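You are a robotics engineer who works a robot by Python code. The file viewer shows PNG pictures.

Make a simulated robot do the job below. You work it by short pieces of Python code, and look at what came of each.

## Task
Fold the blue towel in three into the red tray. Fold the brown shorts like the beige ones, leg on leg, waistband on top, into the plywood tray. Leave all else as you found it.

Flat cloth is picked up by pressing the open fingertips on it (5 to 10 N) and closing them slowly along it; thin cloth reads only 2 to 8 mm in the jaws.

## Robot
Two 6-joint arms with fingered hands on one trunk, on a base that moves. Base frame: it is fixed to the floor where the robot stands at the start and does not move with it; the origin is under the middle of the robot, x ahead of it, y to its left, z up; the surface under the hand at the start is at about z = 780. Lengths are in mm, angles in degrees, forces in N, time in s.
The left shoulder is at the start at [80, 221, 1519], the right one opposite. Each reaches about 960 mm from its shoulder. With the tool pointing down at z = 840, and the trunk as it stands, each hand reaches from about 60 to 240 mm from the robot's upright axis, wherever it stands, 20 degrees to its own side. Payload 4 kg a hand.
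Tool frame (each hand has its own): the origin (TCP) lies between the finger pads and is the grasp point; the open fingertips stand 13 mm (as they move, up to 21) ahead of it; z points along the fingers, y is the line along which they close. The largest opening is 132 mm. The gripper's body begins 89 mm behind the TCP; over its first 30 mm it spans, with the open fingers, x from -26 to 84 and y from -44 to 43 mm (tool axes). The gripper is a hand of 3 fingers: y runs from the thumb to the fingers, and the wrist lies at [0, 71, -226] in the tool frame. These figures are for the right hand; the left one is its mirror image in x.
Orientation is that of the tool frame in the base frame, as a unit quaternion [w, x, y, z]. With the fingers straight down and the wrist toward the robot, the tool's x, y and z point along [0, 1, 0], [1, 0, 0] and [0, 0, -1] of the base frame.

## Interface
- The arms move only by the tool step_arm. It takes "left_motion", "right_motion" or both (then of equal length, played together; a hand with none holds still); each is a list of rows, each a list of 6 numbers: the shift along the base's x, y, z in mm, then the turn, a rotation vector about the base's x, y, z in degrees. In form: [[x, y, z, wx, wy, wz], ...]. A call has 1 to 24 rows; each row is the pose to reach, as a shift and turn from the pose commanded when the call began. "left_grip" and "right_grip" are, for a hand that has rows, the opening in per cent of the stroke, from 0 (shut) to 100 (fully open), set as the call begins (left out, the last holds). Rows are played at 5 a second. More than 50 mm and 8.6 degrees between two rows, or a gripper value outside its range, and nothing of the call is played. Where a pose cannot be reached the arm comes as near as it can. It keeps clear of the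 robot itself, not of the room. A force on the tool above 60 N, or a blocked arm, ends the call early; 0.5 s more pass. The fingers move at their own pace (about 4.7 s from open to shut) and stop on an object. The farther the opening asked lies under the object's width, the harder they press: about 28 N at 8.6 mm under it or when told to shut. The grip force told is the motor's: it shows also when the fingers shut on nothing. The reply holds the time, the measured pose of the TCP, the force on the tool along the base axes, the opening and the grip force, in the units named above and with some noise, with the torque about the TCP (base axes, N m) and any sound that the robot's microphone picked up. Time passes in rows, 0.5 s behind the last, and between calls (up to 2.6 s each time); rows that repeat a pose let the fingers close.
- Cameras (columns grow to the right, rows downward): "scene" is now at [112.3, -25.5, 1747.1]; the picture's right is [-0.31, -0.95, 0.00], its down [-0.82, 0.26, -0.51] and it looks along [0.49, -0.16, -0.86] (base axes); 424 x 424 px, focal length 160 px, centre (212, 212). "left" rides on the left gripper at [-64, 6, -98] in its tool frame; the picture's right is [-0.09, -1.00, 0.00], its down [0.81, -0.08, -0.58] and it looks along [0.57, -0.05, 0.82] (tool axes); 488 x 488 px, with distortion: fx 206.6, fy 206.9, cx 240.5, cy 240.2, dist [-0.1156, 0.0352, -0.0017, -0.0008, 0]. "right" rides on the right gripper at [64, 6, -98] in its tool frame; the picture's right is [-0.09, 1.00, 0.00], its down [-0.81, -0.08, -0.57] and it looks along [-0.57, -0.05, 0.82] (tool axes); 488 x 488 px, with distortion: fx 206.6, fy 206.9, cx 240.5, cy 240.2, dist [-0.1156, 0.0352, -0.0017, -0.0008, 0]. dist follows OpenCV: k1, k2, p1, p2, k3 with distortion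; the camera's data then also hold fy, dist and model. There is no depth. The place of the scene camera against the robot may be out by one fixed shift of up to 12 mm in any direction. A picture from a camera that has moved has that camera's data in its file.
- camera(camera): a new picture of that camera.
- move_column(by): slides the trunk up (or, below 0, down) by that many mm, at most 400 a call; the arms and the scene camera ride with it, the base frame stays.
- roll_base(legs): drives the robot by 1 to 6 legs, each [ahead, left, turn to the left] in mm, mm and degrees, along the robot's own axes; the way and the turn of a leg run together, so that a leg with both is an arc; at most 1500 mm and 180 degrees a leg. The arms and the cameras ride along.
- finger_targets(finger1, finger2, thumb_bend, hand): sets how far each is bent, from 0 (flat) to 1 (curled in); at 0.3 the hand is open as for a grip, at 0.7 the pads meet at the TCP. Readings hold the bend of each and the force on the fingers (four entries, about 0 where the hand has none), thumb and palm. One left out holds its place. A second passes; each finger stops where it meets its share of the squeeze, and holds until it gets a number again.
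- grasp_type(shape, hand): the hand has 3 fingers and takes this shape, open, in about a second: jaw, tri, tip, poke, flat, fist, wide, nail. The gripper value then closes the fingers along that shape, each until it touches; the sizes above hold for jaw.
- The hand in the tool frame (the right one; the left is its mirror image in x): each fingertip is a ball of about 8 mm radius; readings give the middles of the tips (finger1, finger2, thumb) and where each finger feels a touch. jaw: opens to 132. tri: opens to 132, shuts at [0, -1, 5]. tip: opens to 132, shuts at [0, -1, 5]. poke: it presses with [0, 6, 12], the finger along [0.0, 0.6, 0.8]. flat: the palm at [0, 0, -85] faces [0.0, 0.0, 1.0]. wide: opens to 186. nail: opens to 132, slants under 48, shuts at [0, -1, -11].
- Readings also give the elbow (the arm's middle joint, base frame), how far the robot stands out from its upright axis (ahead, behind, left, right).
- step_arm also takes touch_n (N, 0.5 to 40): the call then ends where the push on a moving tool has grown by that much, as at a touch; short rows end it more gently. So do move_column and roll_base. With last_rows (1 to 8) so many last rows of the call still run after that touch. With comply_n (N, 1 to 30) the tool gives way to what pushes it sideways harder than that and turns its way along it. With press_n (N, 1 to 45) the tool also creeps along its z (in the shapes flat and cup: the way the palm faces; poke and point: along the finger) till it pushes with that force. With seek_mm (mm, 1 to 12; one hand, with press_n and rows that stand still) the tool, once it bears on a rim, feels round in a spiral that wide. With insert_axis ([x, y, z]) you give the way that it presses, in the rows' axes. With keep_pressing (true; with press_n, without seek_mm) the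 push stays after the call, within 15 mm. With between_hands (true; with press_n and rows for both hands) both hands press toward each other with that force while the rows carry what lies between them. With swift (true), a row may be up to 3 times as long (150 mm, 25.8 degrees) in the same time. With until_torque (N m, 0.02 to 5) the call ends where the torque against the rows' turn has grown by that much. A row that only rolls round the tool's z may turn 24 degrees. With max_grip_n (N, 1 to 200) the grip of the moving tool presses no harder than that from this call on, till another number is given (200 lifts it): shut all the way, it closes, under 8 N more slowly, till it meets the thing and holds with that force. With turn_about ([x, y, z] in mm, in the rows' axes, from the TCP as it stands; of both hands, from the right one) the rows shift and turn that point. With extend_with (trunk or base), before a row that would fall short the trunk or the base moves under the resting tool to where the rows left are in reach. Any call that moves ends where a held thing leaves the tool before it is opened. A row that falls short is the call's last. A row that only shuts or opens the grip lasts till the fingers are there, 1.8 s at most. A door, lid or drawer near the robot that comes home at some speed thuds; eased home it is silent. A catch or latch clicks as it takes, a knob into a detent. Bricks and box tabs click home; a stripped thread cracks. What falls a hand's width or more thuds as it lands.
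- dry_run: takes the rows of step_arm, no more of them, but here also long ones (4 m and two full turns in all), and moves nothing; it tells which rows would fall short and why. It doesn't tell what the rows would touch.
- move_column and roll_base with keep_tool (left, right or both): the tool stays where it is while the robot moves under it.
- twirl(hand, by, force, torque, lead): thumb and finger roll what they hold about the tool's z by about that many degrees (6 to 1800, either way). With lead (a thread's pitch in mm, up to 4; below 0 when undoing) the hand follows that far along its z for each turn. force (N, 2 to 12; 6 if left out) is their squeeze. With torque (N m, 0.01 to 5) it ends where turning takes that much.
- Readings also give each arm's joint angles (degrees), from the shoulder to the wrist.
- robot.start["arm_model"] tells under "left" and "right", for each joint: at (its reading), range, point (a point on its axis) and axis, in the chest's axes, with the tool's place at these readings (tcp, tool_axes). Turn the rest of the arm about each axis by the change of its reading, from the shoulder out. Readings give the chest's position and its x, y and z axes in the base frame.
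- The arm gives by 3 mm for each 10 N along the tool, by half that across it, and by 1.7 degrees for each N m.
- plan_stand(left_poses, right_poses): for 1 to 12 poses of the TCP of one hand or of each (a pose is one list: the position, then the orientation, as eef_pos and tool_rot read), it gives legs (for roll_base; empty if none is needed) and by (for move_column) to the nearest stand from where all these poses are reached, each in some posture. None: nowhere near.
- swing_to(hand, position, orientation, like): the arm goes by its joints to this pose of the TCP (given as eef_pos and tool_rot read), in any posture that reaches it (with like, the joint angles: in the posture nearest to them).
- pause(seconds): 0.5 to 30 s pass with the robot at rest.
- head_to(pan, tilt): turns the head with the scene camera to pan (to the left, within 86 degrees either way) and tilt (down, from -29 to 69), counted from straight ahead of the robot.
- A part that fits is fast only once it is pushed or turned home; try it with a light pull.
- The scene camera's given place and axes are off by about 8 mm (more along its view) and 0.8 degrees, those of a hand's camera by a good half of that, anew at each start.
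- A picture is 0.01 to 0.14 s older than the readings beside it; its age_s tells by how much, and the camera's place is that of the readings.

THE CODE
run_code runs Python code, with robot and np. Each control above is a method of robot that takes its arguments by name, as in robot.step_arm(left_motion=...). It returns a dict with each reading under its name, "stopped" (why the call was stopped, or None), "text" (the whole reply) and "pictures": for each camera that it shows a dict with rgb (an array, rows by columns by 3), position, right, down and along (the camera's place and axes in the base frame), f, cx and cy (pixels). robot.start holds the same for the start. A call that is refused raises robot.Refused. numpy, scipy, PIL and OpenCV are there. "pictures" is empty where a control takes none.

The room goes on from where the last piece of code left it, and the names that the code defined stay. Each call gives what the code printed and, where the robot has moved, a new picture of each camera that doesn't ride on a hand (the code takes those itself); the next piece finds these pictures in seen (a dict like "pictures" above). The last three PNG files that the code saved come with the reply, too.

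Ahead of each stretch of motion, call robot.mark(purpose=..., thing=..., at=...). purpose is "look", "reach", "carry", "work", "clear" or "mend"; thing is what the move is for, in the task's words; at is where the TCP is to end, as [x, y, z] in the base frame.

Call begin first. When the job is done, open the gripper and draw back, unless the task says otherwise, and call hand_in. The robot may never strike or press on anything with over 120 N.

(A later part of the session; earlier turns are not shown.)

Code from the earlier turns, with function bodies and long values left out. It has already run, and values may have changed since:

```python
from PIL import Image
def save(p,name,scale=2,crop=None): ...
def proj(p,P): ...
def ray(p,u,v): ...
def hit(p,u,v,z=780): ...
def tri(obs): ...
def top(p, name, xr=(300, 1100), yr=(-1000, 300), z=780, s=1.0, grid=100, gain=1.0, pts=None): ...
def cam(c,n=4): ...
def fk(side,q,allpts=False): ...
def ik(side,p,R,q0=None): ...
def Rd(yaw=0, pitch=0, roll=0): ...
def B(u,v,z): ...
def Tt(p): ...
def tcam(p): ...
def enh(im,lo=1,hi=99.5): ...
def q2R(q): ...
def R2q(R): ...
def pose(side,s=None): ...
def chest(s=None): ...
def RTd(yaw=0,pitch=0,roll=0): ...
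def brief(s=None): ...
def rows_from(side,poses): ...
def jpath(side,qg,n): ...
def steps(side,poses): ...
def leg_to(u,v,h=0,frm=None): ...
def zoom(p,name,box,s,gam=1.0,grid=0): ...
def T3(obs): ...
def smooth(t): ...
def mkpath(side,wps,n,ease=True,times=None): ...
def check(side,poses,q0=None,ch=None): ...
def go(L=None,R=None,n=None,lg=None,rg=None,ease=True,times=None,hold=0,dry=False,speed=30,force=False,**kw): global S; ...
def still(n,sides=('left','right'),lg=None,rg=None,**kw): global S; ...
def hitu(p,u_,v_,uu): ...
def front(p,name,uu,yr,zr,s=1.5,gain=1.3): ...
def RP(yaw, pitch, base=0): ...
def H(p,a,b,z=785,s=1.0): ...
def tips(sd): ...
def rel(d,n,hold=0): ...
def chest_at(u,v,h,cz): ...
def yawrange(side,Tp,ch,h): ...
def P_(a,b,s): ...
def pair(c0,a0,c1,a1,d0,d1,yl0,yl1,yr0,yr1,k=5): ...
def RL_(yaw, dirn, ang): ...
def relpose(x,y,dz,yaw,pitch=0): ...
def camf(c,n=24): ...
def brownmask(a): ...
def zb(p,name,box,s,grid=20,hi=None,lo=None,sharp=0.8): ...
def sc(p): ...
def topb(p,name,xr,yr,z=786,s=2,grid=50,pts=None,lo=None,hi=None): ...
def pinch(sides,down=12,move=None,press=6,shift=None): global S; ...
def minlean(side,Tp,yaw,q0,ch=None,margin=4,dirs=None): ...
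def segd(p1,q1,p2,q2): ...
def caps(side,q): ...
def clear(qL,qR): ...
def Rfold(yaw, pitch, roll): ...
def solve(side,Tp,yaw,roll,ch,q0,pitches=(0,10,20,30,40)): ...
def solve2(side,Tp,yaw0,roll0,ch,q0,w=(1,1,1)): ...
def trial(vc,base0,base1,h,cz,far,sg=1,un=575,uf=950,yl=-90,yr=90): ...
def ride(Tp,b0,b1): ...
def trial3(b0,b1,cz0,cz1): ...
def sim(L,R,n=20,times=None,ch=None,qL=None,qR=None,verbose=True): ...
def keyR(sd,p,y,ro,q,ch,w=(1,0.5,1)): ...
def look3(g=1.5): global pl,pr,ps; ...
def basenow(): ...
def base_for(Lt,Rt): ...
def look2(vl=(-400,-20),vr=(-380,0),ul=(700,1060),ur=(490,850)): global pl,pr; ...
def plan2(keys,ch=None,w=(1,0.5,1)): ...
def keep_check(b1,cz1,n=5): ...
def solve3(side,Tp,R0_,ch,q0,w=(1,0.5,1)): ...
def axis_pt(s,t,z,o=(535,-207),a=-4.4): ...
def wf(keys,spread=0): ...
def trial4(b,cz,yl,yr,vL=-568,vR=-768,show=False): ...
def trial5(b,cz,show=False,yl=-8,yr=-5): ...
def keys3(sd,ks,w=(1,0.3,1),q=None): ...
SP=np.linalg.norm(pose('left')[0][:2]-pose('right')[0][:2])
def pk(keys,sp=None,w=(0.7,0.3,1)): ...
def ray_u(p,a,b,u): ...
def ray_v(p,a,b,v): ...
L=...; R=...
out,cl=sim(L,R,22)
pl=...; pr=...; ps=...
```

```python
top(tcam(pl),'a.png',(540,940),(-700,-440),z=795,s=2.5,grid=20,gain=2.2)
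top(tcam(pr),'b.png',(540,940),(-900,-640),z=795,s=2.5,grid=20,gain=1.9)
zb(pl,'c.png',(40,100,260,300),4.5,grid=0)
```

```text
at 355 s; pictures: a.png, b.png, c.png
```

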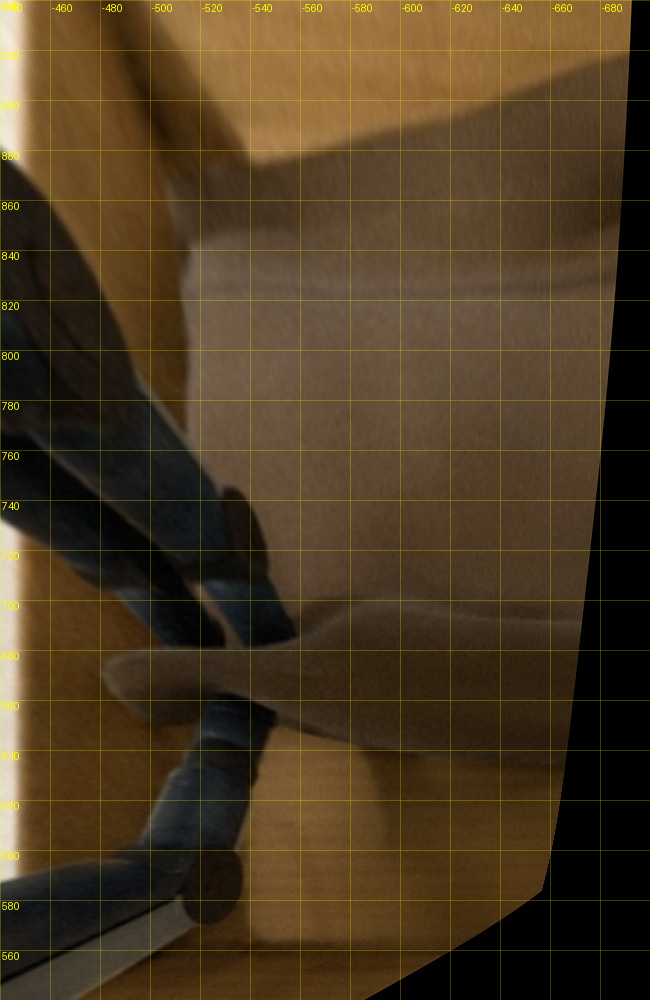

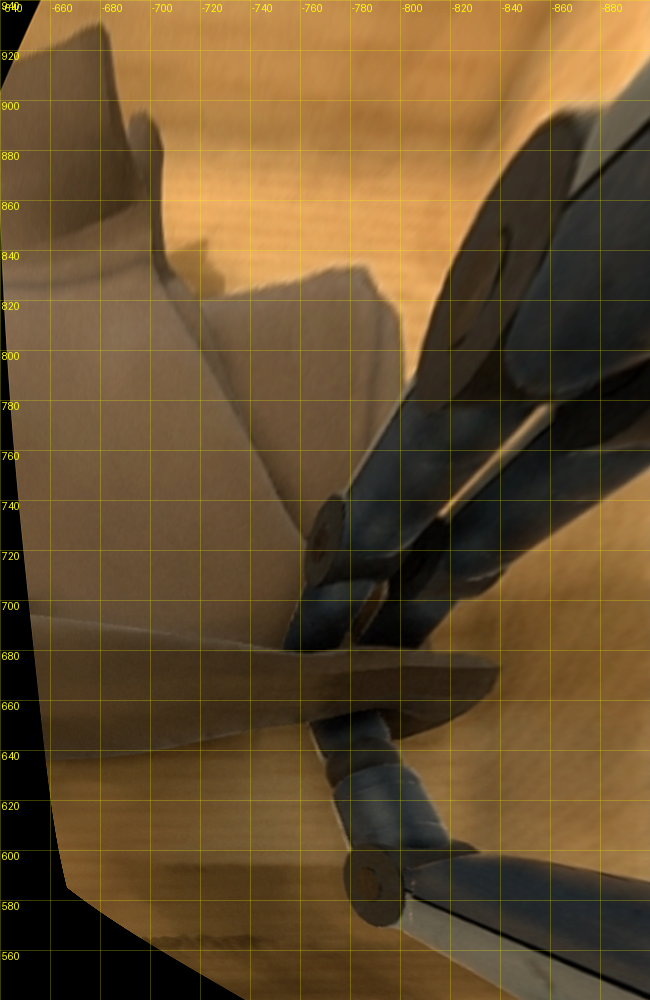

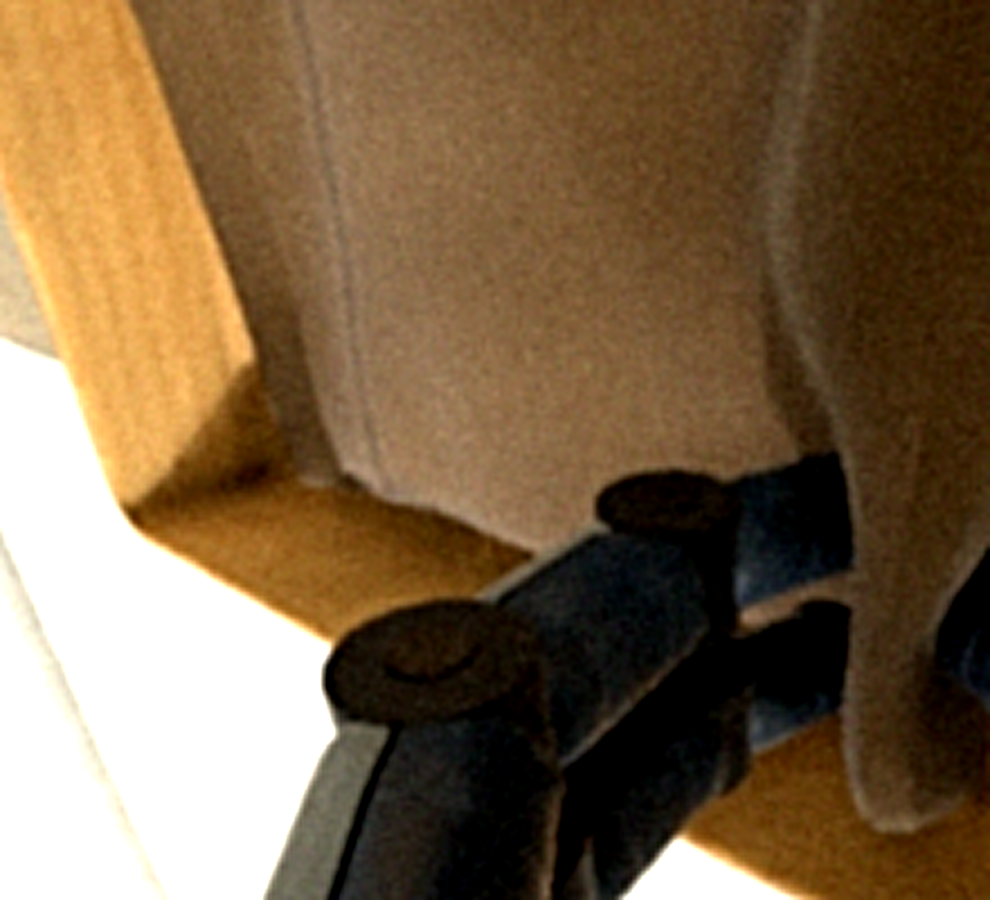

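```python
L,R=pk([((645,-664,822),0,25)],sp=SP-1)
robot.mark(purpose='carry',thing='brown shorts',at=list(B(*L[-1][0])))
go(L=L,R=R,n=3)
robot.mark(purpose='clear',thing='brown shorts',at=list(B(610,-560,880)))
L,R=pk([((639,-664,824),0,25)],sp=SP+2)
go(L=L,R=R,n=5,lg=24,rg=24,ease=False)
print(tips('left'),tips('right'))
pl=camf('left',6); pr=camf('right',6)
im=np.concatenate([pl['rgb'],pr['rgb']],1); Image.fromarray(np.clip(im*1.7,0,255).astype(np.uint8)).resize((1464,732),Image.BICUBIC).save('c.png')
```

```text
(645, -664, 822) 0 [-7. -4. -1.] 0 [-0. -0. -0.] 24 [-59.  45.   0.  16.  14. -60.  64.] [ 35.  13.   0.  71. -13. -92. -53.]
t 356.4 stopped None base(T) [ 309. -169.] head -16.0 chest z 1483.7
  left T [ 645.  -562.9  821.7] yaw 0.4 z [ 0.49 -0.11 -0.86] F [ 0.6 -1.5  1.1] gap 7.4 grip 28.4 ff [0.0, 0.0, 0.1, 0.1, 0.0, 0.0] q [-59  42   0  22  13 -63  66]
  right T [ 644.9 -764.9  822.4] yaw 4.0 z [ 0.42 -0.   -0.91] F [1.2 0.6 0.9] gap 9.4 grip 28.4 ff [0.0, 0.0, 0.0, 0.0, 0.0, 0.0] q [ 35  13   0  72 -13 -93 -54]
   ["left joints allow a turn about the tool's z of: [0.0, -80.0]", "right joints allow a turn about the tool's z of: [240.0, -110.0]"]
(639, -664, 824) 0 [-6. -4. -0.] 0 [ 0.  0. -0.] 23 [-59.  46.   0.  16.  14. -61.  65.] [ 35.  13.   0.  72. -13. -93. -54.]
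t 358.0 stopped None base(T) [ 309. -169.] head -16.0 chest z 1483.6
  left T [ 639.6 -562.2  824.1] yaw -0.2 z [ 0.48 -0.1  -0.87] F [ 1.4 -2.1  0.1] gap 32.4 grip 0.0 ff [0.0, 0.0, 0.1, 0.1, 0.1, 0.1] q [-59  42   0  24  13 -64  66]
  right T [ 639.3 -766.8  824. ] yaw 4.0 z [ 0.42 -0.   -0.91] F [0.  0.4 0.6] gap 32.4 grip 0.0 ff [0.0, 0.0, 0.1, 0.1, 0.1, 0.0] q [ 36  12   0  73 -13 -93 -54]
   ["left joints allow a turn about the tool's z of: [0.0, -80.0]", "right joints allow a turn about the tool's z of: [240.0, -110.0]"]
[array([ 662.88818892, -574.51214749,  831.90939823]), array([ 664.21204419, -551.12066108,  830.06121793]), array([ 619.81401668, -562.48263036,  808.39671221])] [array([ 663.45222891, -753.39433544,  829.1914698 ]), array([ 663.52633285, -777.51381585,  830.06047689]), array([ 618.0607609 , -768.04121264,  810.20269364])]
at 358 s; pictures: scene, c.png
```

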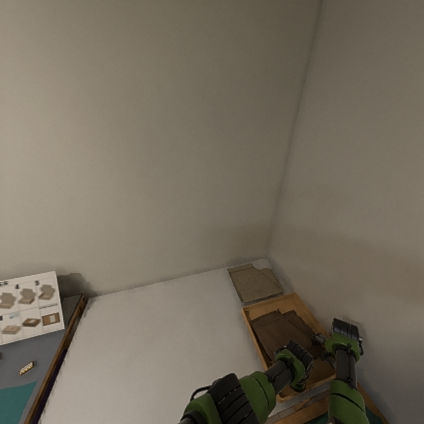

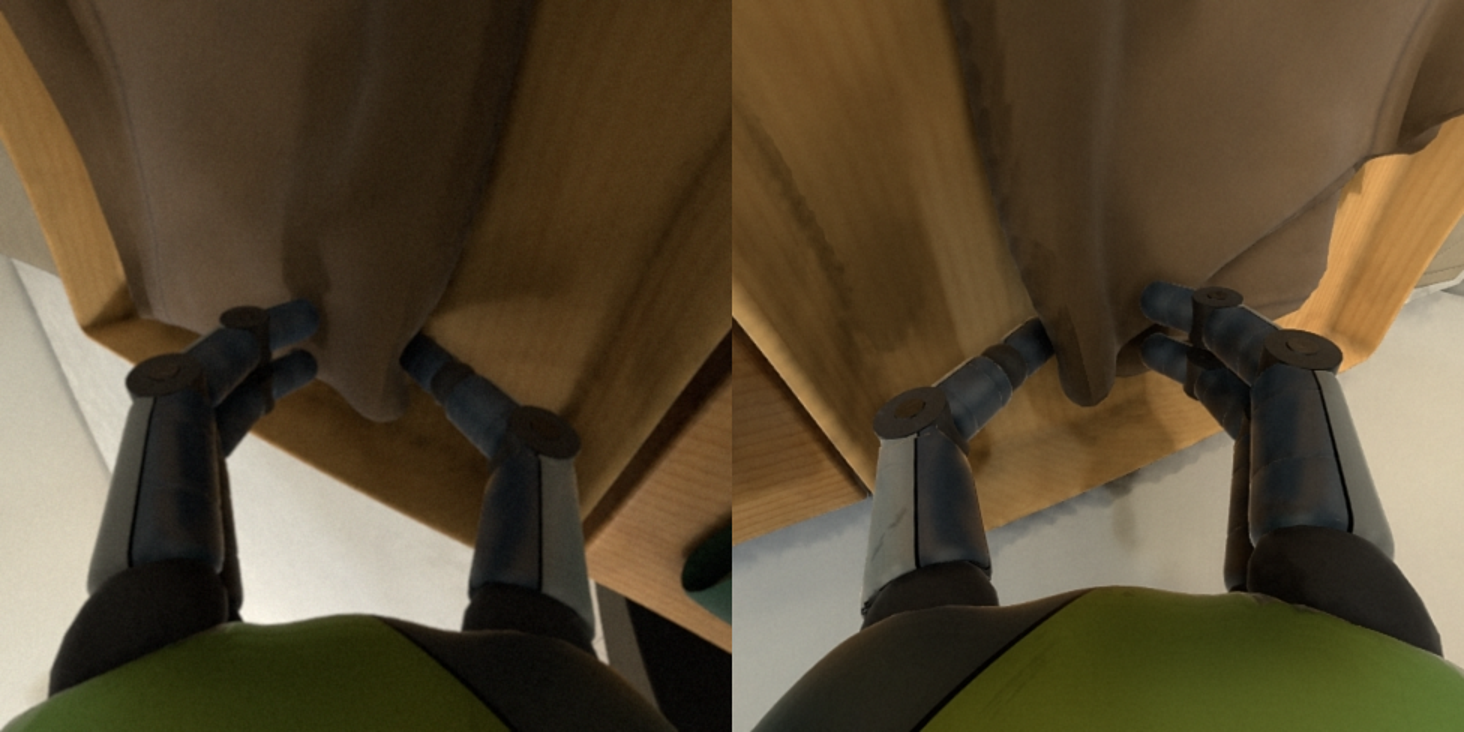

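```python
L,R=pk([((623,-664,837),0,26),((612,-662,875),0,30),((600,-655,950),0,40)],sp=SP+6)
out,cl=sim(L,R,12,times=[0.3,0.6,1])
robot.mark(purpose='clear',thing='brown shorts',at=list(B(*L[-1][0])))
if min(cl)>0 and go(L=L,R=R,n=12,times=[0.3,0.6,1]):
    ps=sc(camf('scene',20)); pl=camf('left',12); pr=camf('right',12)
    im=np.concatenate([pl['rgb'],pr['rgb']],1); Image.fromarray(np.clip(im*1.7,0,255).astype(np.uint8)).resize((1464,732),Image.BICUBIC).save('c.png')
    top(tcam(ps),'a.png',(500,980),(-920,-440),z=800,s=2,grid=20,gain=2.0)
    zb(pr,'b.png',(200,0,488,288),3.5,grid=20)
```

```text
(623, -664, 837) 0 [-2. -1. -0.] 0 [ 0.  0. -0.] 20 [-60.  47.   0.  16.  14. -66.  68.] [ 38.  11.   0.  77. -13. -94. -57.]
(612, -662, 875) 0 [ 0.  0. -0.] 0 [0. 0. 0.] 13 [-63.  39.   0.  38.  10. -81.  75.] [ 40.   7.   0.  87. -10. -98. -60.]
(600, -655, 950) 0 [-0. -0. -0.] 0 [-0. -0. -0.] -3 [-67.  33.   0.  60.  -0. -95.  82.] [  46.    3.    0.  103.   -1. -104.  -65.]
errL [ 0  0  0  0  2  7 13 22 30 38 44 49]
errR [0 0 0 0 0 0 0 0 0 0 0 0]
clear [ 22  21  20  20  18  13   7   0  -6 -13 -18 -23]
qL [-68.  61.   0.   2.  -1. -70.  85.] qR [  46.    3.    0.  103.   -1. -104.  -65.]
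at 358 s; pictures: none, as the robot has not moved
```

```python
L=keys3('left',[((623,-558,838),RP(-2,28)),((614,-535,880),RP(-4,30)),((620,-440,940),RP(-10,38))])
R=keys3('right',[((623,-767,837),RP(3,26)),((614,-768,880),RP(3,29)),((610,-760,960),RP(0,40))])
out,cl=sim(L,R,12,times=[0.3,0.6,1])
robot.mark(purpose='clear',thing='brown shorts',at=list(B(*L[-1][0])))
if go(L=L,R=R,n=12,times=[0.3,0.6,1]):
    ps=sc(camf('scene',20)); pl=camf('left',12); pr=camf('right',12)
    im=np.concatenate([pl['rgb'],pr['rgb']],1); Image.fromarray(np.clip(im*1.7,0,255).astype(np.uint8)).resize((1464,732),Image.BICUBIC).save('c.png')
    top(tcam(ps),'a.png',(500,980),(-920,-440),z=800,s=2,grid=20,gain=2.0)
    zb(ps,'b.png',(230,280,350,400),8,grid=0)
```

```text
left (623, -558, 838) 0 [-1. -1. -0.] [-61.  47.   0.  16.  12. -66.  70.]
left (614, -535, 880) 0 [  4. -10.   2.] [-66.  38.   0.  39.  -1. -84.  81.]
left (620, -440, 940) 0 [  0. -16.   1.] [ -70.   15.    0.   82.  -15. -101.   77.]
right (623, -767, 837) 0 [-0.  0. -0.] [ 37.  11.   0.  77. -13. -95. -56.]
right (614, -768, 880) 0 [-0.  0. -0.] [  40.    8.    0.   87.  -10. -100.  -60.]
right (610, -760, 960) 0 [-0. -0.  0.] [  45.    5.    0.  103.   -0. -107.  -61.]
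errL [  1   2   1   0   1   7  15  32  51  70  88 101]
errR [0 0 0 0 0 0 0 0 0 0 0 0]
clear [ 20  17  14  13   0 -14 -28 -35 -39 -42 -41 -39]
qL [-71.  54.   0.   2. -18. -73.  94.] qR [  45.    5.    0.  103.   -0. -107.  -61.]
DRY 12 left hand would fall short: row 7 (row 7: the arm would meet the other arm; short by 4.0 mm and 1.0 degrees; another posture of the arm reaches the last pose; with extend_with the robot looks for a place from which the rows are in reach)
left fingertips at the last pose, as now bent (base frame): [[528.0, -578.0, 954.0], [535.0, -555.0, 958.0], [505.0, -553.0, 918.0]]
right fingertips at the last pose, as now bent (base frame): [[462.0, -863.0, 971.0], [457.0, -886.0, 971.0], [422.0, -867.0, 940.0]]
at 358 s; pictures: scene
```

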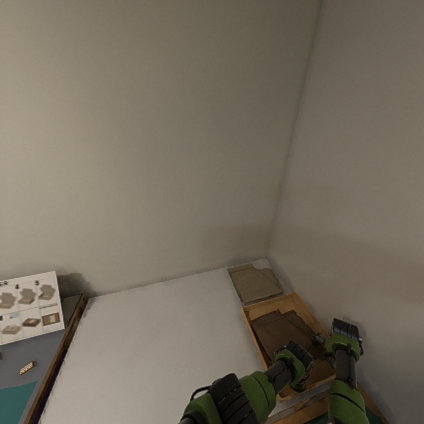

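```python
L=keys3('left',[((622,-559,838),RP(-1,29)),((625,-550,885),RP(-2,31)),((690,-420,945),RP(-10,38))],w=(1,1,1))
R=keys3('right',[((622,-767,837),RP(3,26)),((616,-768,882),RP(3,29)),((640,-755,965),RP(0,40))])
robot.mark(purpose='clear',thing='brown shorts',at=list(B(*L[-1][0])))
if go(L=L,R=R,n=12,times=[0.3,0.6,1]):
    ps=sc(camf('scene',20)); pl=camf('left',12); pr=camf('right',12)
    im=np.concatenate([pl['rgb'],pr['rgb']],1); Image.fromarray(np.clip(im*1.7,0,255).astype(np.uint8)).resize((1464,732),Image.BICUBIC).save('c.png')
    top(tcam(ps),'a.png',(500,980),(-920,-440),z=800,s=2,grid=20,gain=2.0)
    zb(ps,'b.png',(230,280,350,400),8,grid=0)
```

```text
left (622, -559, 838) 0 [-1. -0. -0.] [-61.  47.   0.  16.  12. -66.  71.]
left (625, -550, 885) 0 [0. 0. 0.] [-62.  37.   0.  44.   9. -84.  75.]
left (690, -420, 945) 0 [-0. -0.  0.] [ -54.   16.    0.   86.   -1. -108.   62.]
right (622, -767, 837) 0 [ 0.  0. -0.] [ 38.  11.   0.  77. -13. -95. -56.]
right (616, -768, 882) 0 [ 0.  0. -0.] [  40.    8.    0.   87.  -10. -100.  -59.]
right (640, -755, 965) 0 [ 0.  0. -0.] [  41.    7.    0.  101.   -0. -108.  -57.]
t 361.6 stopped None base(T) [ 309. -169.] head -16.0 chest z 1483.6
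  left T [ 689.9 -419.6  945.2] yaw -12.5 z [ 0.61  0.01 -0.79] F [ 0.4 -2.5  0. ] gap 32.4 grip 0.1 ff [0.1, 0.0, 0.1, 0.0, 0.1, 0.1] q [ -55   15    0   87   -1 -109   63]
  right T [ 639.8 -754.4  964.3] yaw -0.1 z [ 0.64  0.   -0.77] F [0.4 0.2 1.1] gap 32.4 grip 0.0 ff [0.0, 0.1, 0.0, 0.0, 0.1, 0.1] q [  42    6    0  102    0 -108  -58]
   ["left joints allow a turn about the tool's z of: [10.0, -110.0]", "right joints allow a turn about the tool's z of: [10.0, -110.0]"]
at 362 s; pictures: scene, c.png, a.png, b.png
```

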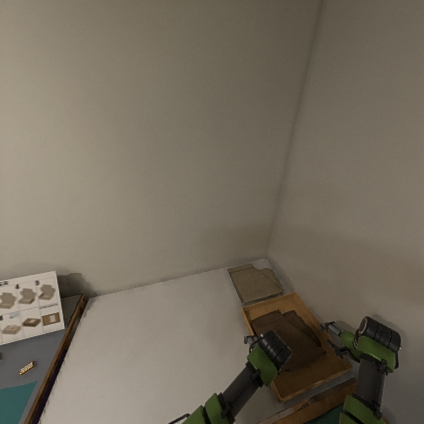

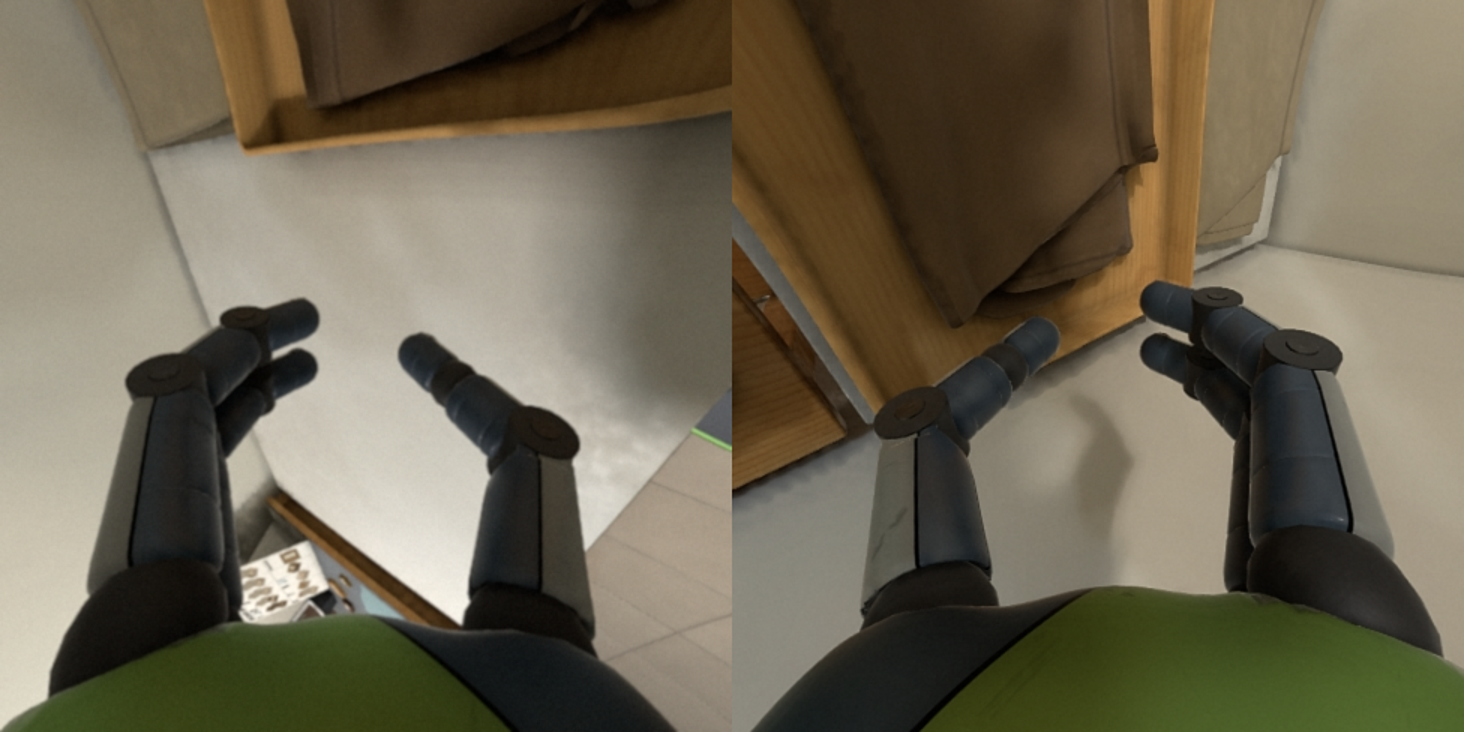

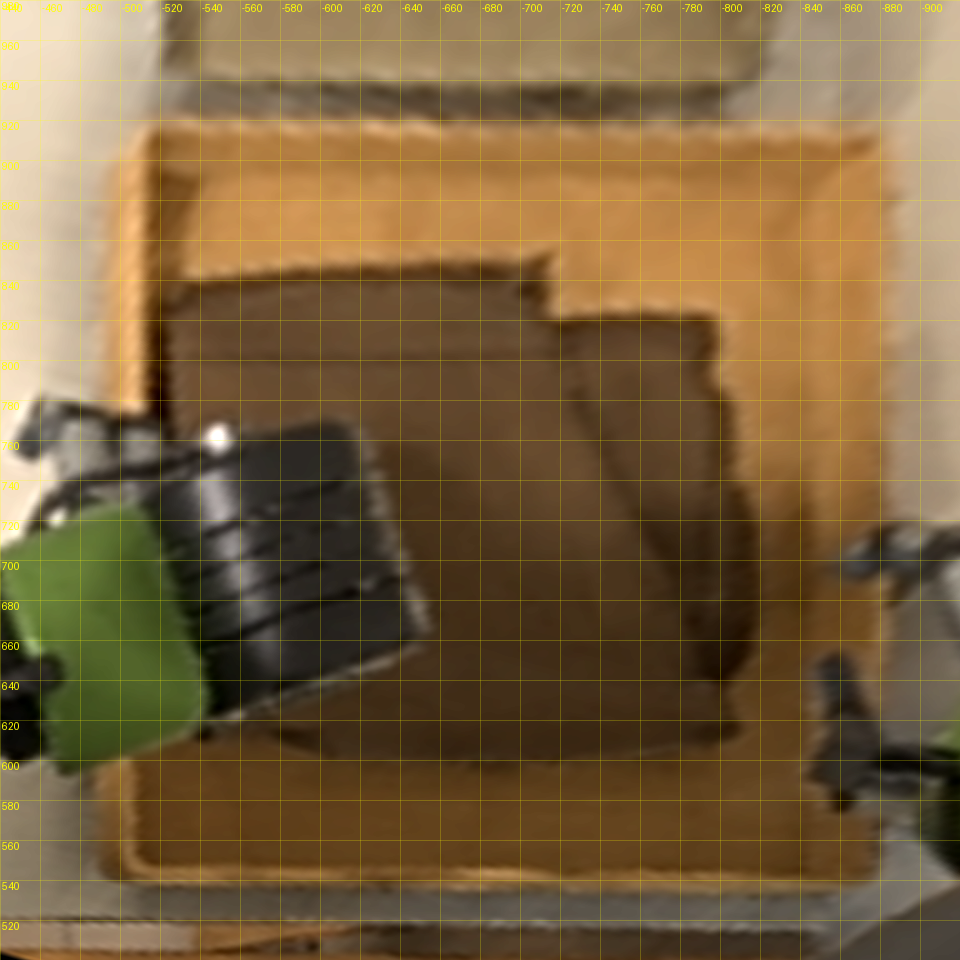

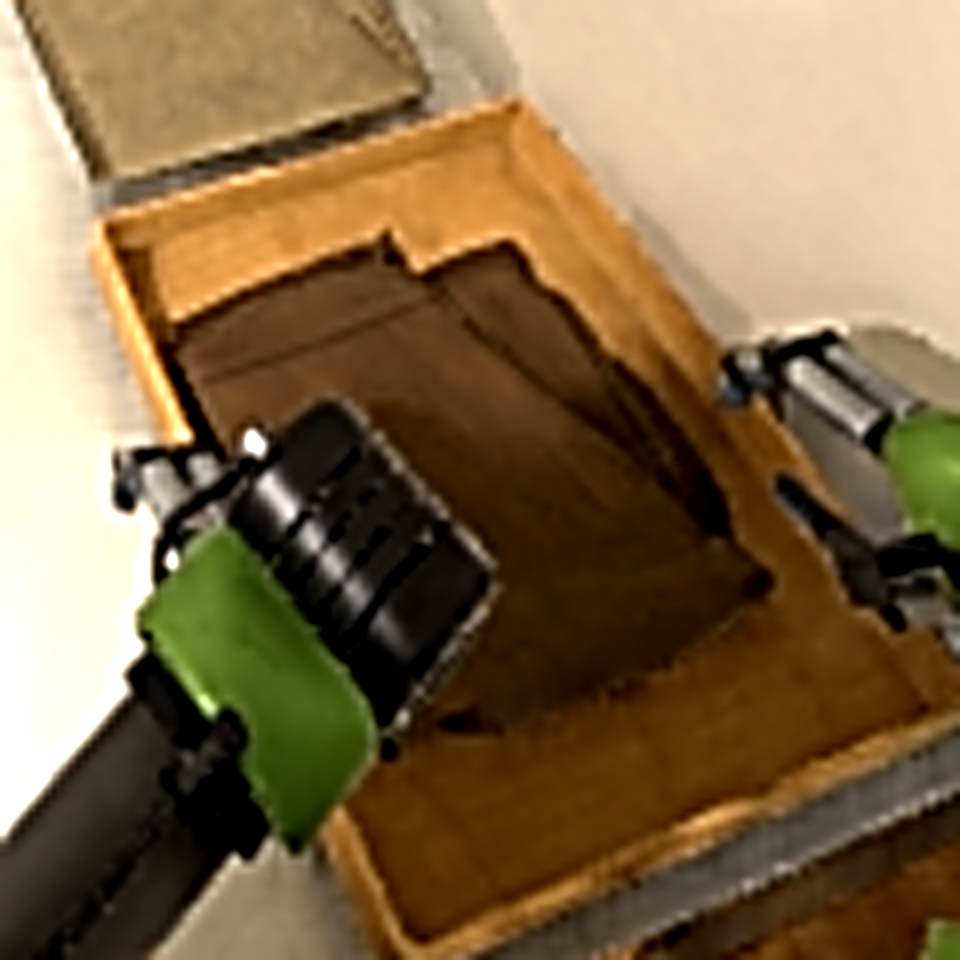

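```python
pr=camf('right',32); pl=camf('left',32); ps=sc(camf('scene',40))
zb(pr,'a.png',(130,40,320,230),5.5,grid=10)
zb(pl,'b.png',(170,0,488,110),4.2,grid=20)
zb(ps,'c.png',(245,300,335,380),11,grid=5)
```

```text
at 362 s; pictures: a.png, b.png, c.png
```

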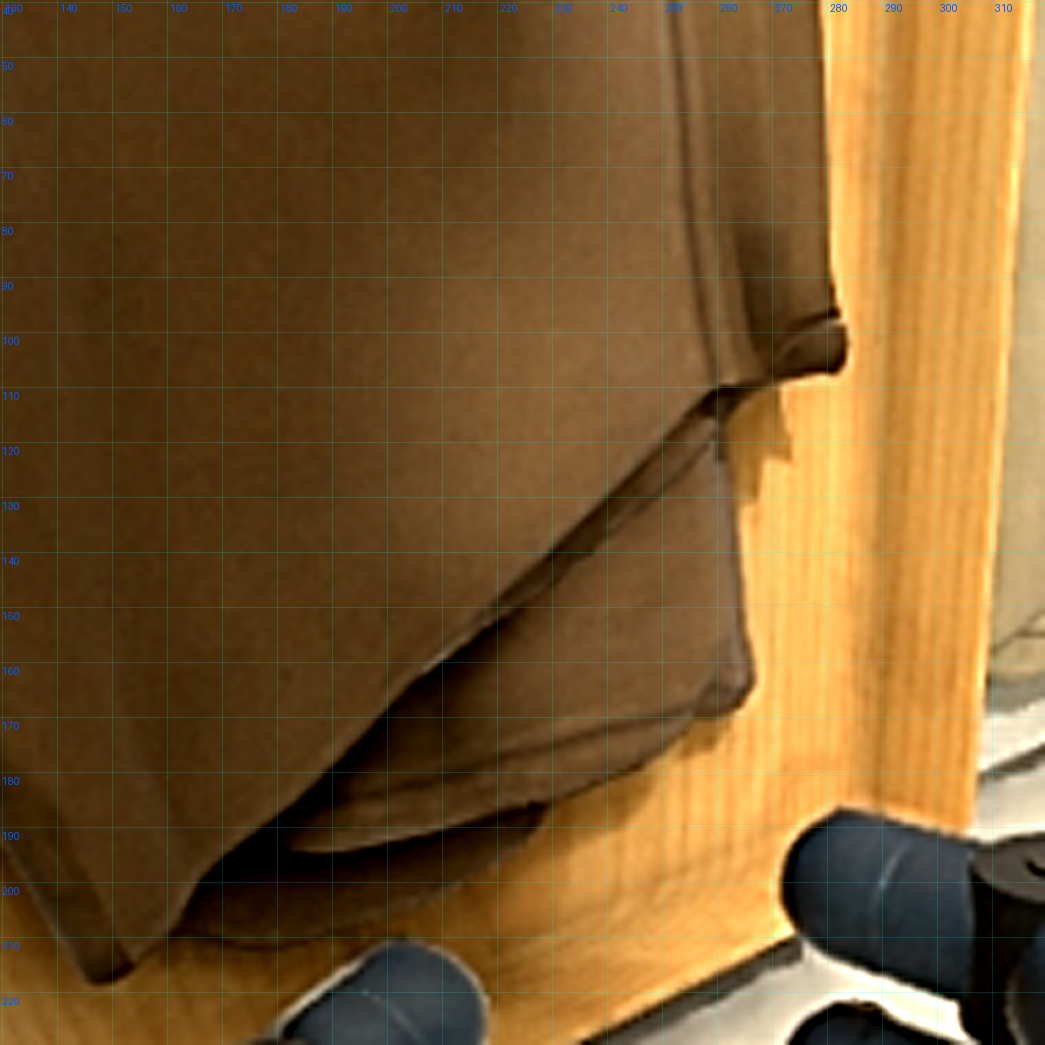

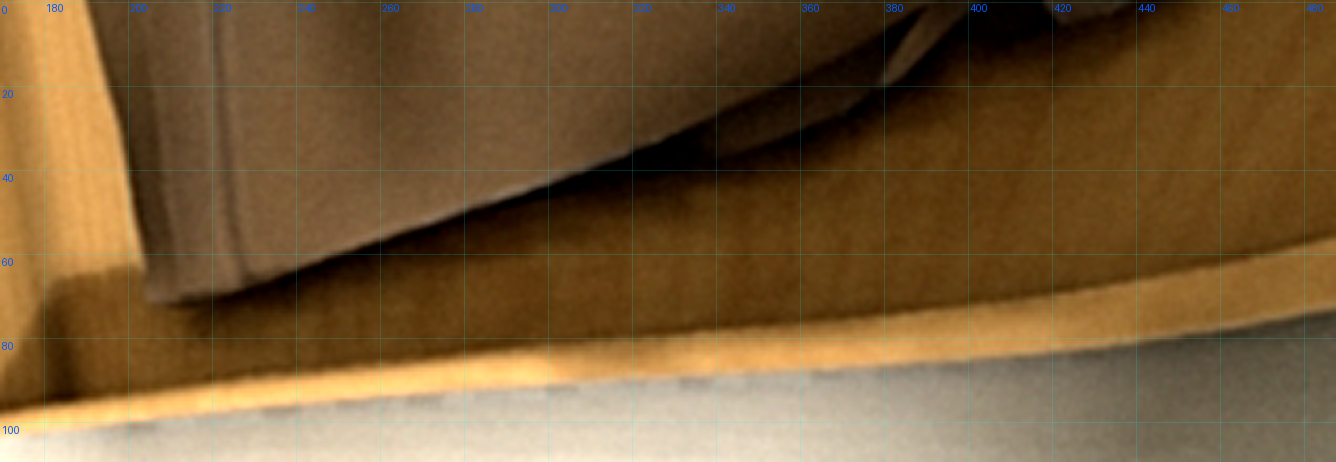

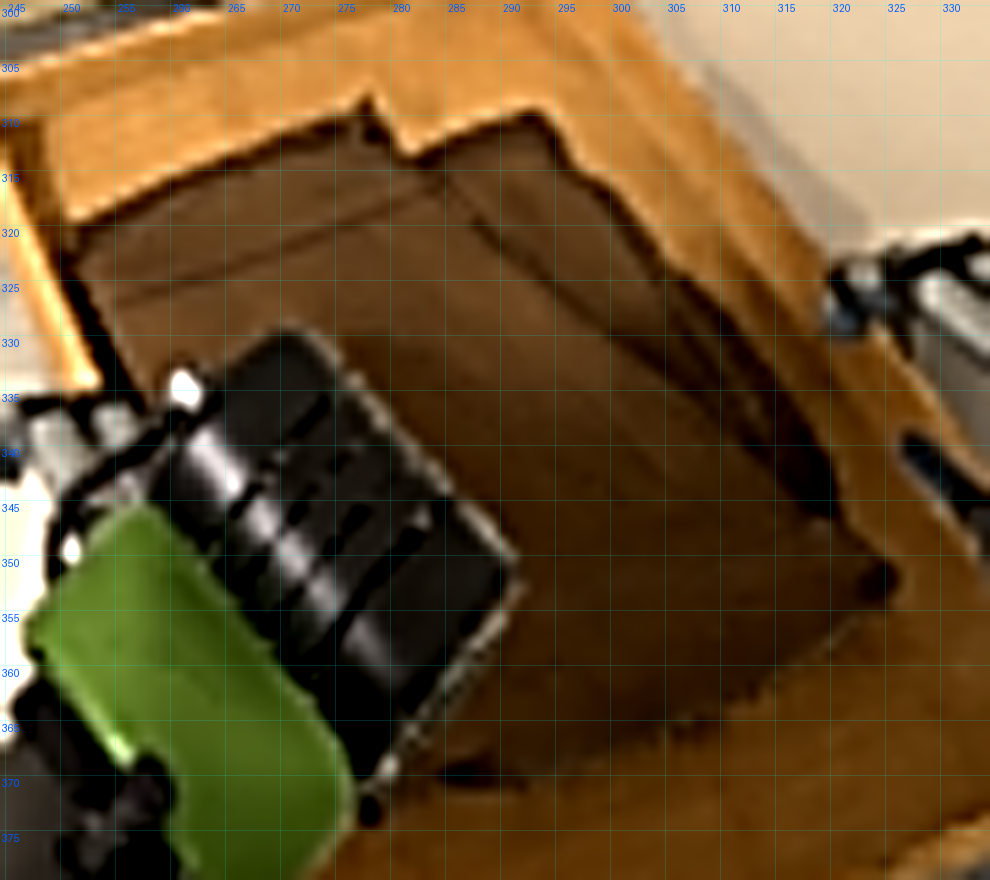

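```python
print('waist R corner',T3([(pr,282.5,101),(ps,277.8,308.3)]))
print('band seam R',T3([(pr,260,109),(ps,283,317)]))
print('leg corner',T3([(pr,266,164),(ps,293,309.5)]))
print('fold R',T3([(pr,148,218),(ps,326,352)]))
print('tray far-right rim',T3([(pr,306,195),(ps,295,292.5)]))
print('waist L corner',T3([(pl,205,71),(ps,250.5,320.5)]))
top(tcam(pr),'a.png',(560,920),(-880,-620),z=800,s=3,grid=20,gain=2.2)
top(tcam(pl),'b.png',(560,920),(-640,-460),z=800,s=3,grid=20,gain=2.2)
```

```text
waist R corner (array([ 839.4, -695.2,  828.5]), array([1.9, 0.5]))
band seam R (array([ 795.5, -699.4,  824.5]), array([0.8, 0.2]))
leg corner (array([ 813.8, -779. ,  817.9]), array([2.4, 0.6]))
fold R (array([ 607.6, -765.4,  868.7]), array([7. , 1.9]))
tray far-right rim (array([ 886.8, -846.8,  843.5]), array([1.2, 0.4]))
waist L corner (array([ 828.7, -517.5,  819.9]), array([3.3, 0.6]))
at 362 s; pictures: a.png, b.png
```

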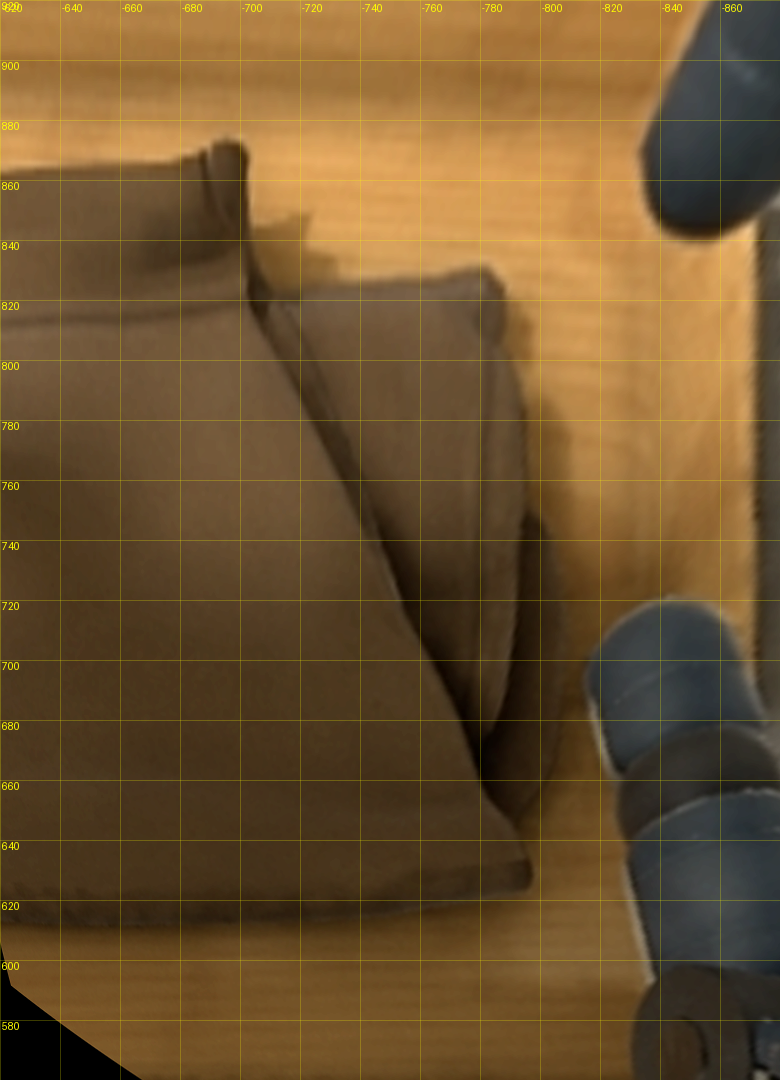

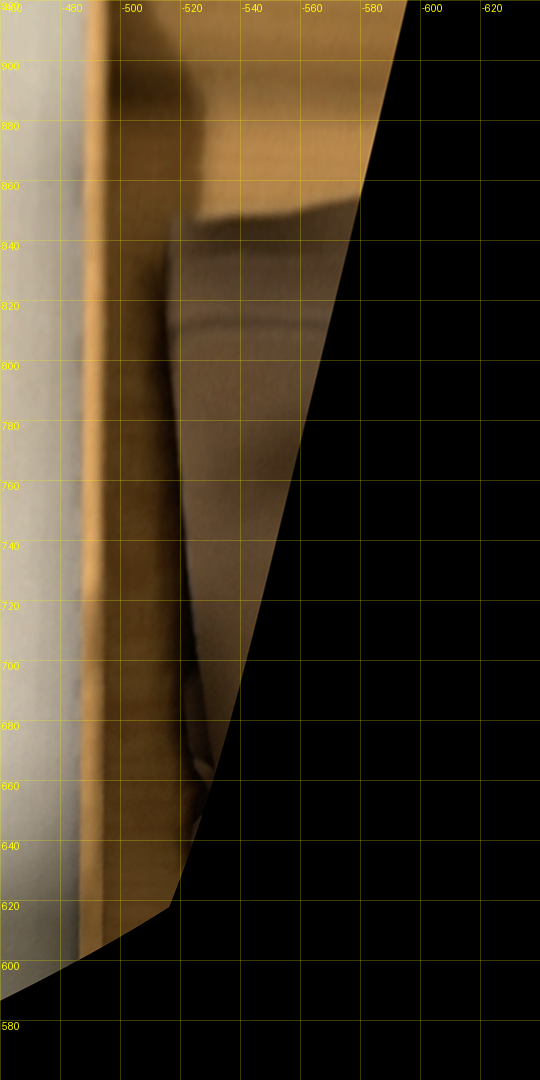

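```python
L=keys3('left',[((725,-250,975),RP(-14,42)),((730,-40,1010),RP(-16,48))])
R=keys3('right',[((620,-660,1010),RP(-8,48)),((590,-470,1040),RP(-16,58))])
out,cl=sim(L,R,16)
robot.mark(purpose='clear',thing='brown shorts',at=list(B(730,-40,1010)))
if go(L=L,R=R,n=18,lg=100,rg=100):
    ps=sc(camf('scene',24))
    top(tcam(ps),'a.png',(500,1260),(-920,-440),z=800,s=1.4,grid=0,gain=2.0)
    Image.fromarray(np.clip(ps['rgb']*1.5,0,255).astype(np.uint8)).resize((1060,1060),Image.BICUBIC).save('b.png')
```

```text
left (725, -250, 975) 0 [-0. -4. -0.] [ -44.   -7.    0.  115.  -11. -112.   46.]
left (730, -40, 1010) 0 [0. 0. 0.] [ -10.  -30.    0.  138.  -14. -104.   11.]
right (620, -660, 1010) 0 [-0. -2. -0.] [  41.   -8.    0.  121.   12. -112.  -47.]
right (590, -470, 1040) 0 [0. 0. 0.] [ 21. -37.   0. 143.  20. -96. -23.]
errL [0 0 0 0 0 0 0 0 0 0 0 0 0 0 0 0]
errR [0 0 0 0 0 0 0 0 0 0 0 0 0 0 0 0]
clear [122 133 146 159 171 184 196 210 225 235 240 245 250 253 250 248]
qL [ -10.  -30.    0.  138.  -14. -104.   11.] qR [ 21. -37.   0. 143.  20. -96. -23.]
DRY 18 right hand would fall short: row 13, 14, 15, 16, 17, 18 (row 13: the arm would meet the robot's body; short by 16.0 mm and 1.0 degrees; no clear posture reaches the last pose from here; it does with the base -71.0 mm ahead and 71.0 to the left; with extend_with the robot looks for a place from which the rows are in reach)
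left fingertips at the last pose, as now bent (base frame): [[718.0, -212.0, 1021.0], [728.0, -191.0, 1026.0], [694.0, -182.0, 989.0]]
right fingertips at the last pose, as now bent (base frame): [[498.0, -582.0, 1060.0], [490.0, -604.0, 1054.0], [471.0, -574.0, 1018.0]]
at 362 s; pictures: scene
```

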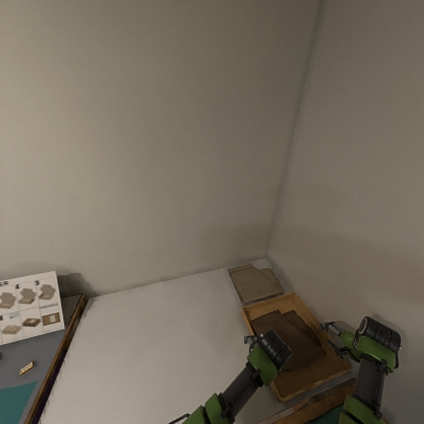

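```python
L=keys3('left',[((750,-250,985),RP(-14,42)),((815,-60,1020),RP(-16,48))])
R=keys3('right',[((690,-640,1015),RP(-8,47)),((780,-430,1035),RP(-16,52))])
out,cl=sim(L,R,16)
robot.mark(purpose='clear',thing='brown shorts',at=list(B(815,-60,1020)))
if go(L=L,R=R,n=18,lg=100,rg=100):
    ps=sc(camf('scene',24))
    top(tcam(ps),'a.png',(500,1260),(-920,-440),z=800,s=1.4,grid=0,gain=2.0)
    Image.fromarray(np.clip(ps['rgb']*1.5,0,255).astype(np.uint8)).resize((1060,1060),Image.BICUBIC).save('b.png')
    pl=camf('left',8); pr=camf('right',8)
    im=np.concatenate([pl['rgb'],pr['rgb']],1); Image.fromarray(np.clip(im*1.5,0,255).astype(np.uint8)).resize((1464,732),Image.BICUBIC).save('c.png')
```

```text
left (750, -250, 985) 0 [-0. -6. -0.] [ -41.   -5.    0.  115.  -12. -112.   42.]
left (815, -60, 1020) 0 [-0. -0. -0.] [  -6.  -15.    0.  129.  -14. -110.    5.]
right (690, -640, 1015) 0 [-0. -1. -0.] [  29.   -3.    0.  117.   10. -112.  -35.]
right (780, -430, 1035) 0 [-0. -0. -0.] [  -8.   -5.    0.  122.   12. -105.    8.]
errL [0 0 0 0 0 0 0 0 0 0 0 0 0 0 0 0]
errR [0 0 0 0 0 0 0 0 0 0 0 0 0 0 0 0]
clear [119 127 137 148 160 172 175 178 181 183 184 186 187 188 188 188]
qL [  -6.  -15.    0.  129.  -14. -110.    5.] qR [  -8.   -5.    0.  122.   12. -105.    8.]
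t 366.4 stopped None base(T) [ 309. -169.] head -16.0 chest z 1483.6
  left T [ 815.5  -60.3 1019.8] yaw -23.6 z [ 0.74 -0.   -0.67] F [ 0.6 -2.7 -0.1] gap 131.8 grip 0.1 ff [0.0, 0.0, 0.0, 0.0, 0.0, 0.0] q [  -6  -15    0  130  -14 -110    5]
  right T [ 780.  -430.5 1035.2] yaw -25.0 z [ 0.79  0.   -0.61] F [-1.1  0.5  1.6] gap 131.4 grip 0.1 ff [0.0, 0.1, 0.0, 0.0, 0.1, 0.0] q [  -8   -6    0  123   12 -105    7]
   ["left joints allow a turn about the tool's z of: [180.0, -160.0]", "right joints allow a turn about the tool's z of: [160.0, -180.0]"]
at 366 s; pictures: scene, a.png, b.png, c.png
```

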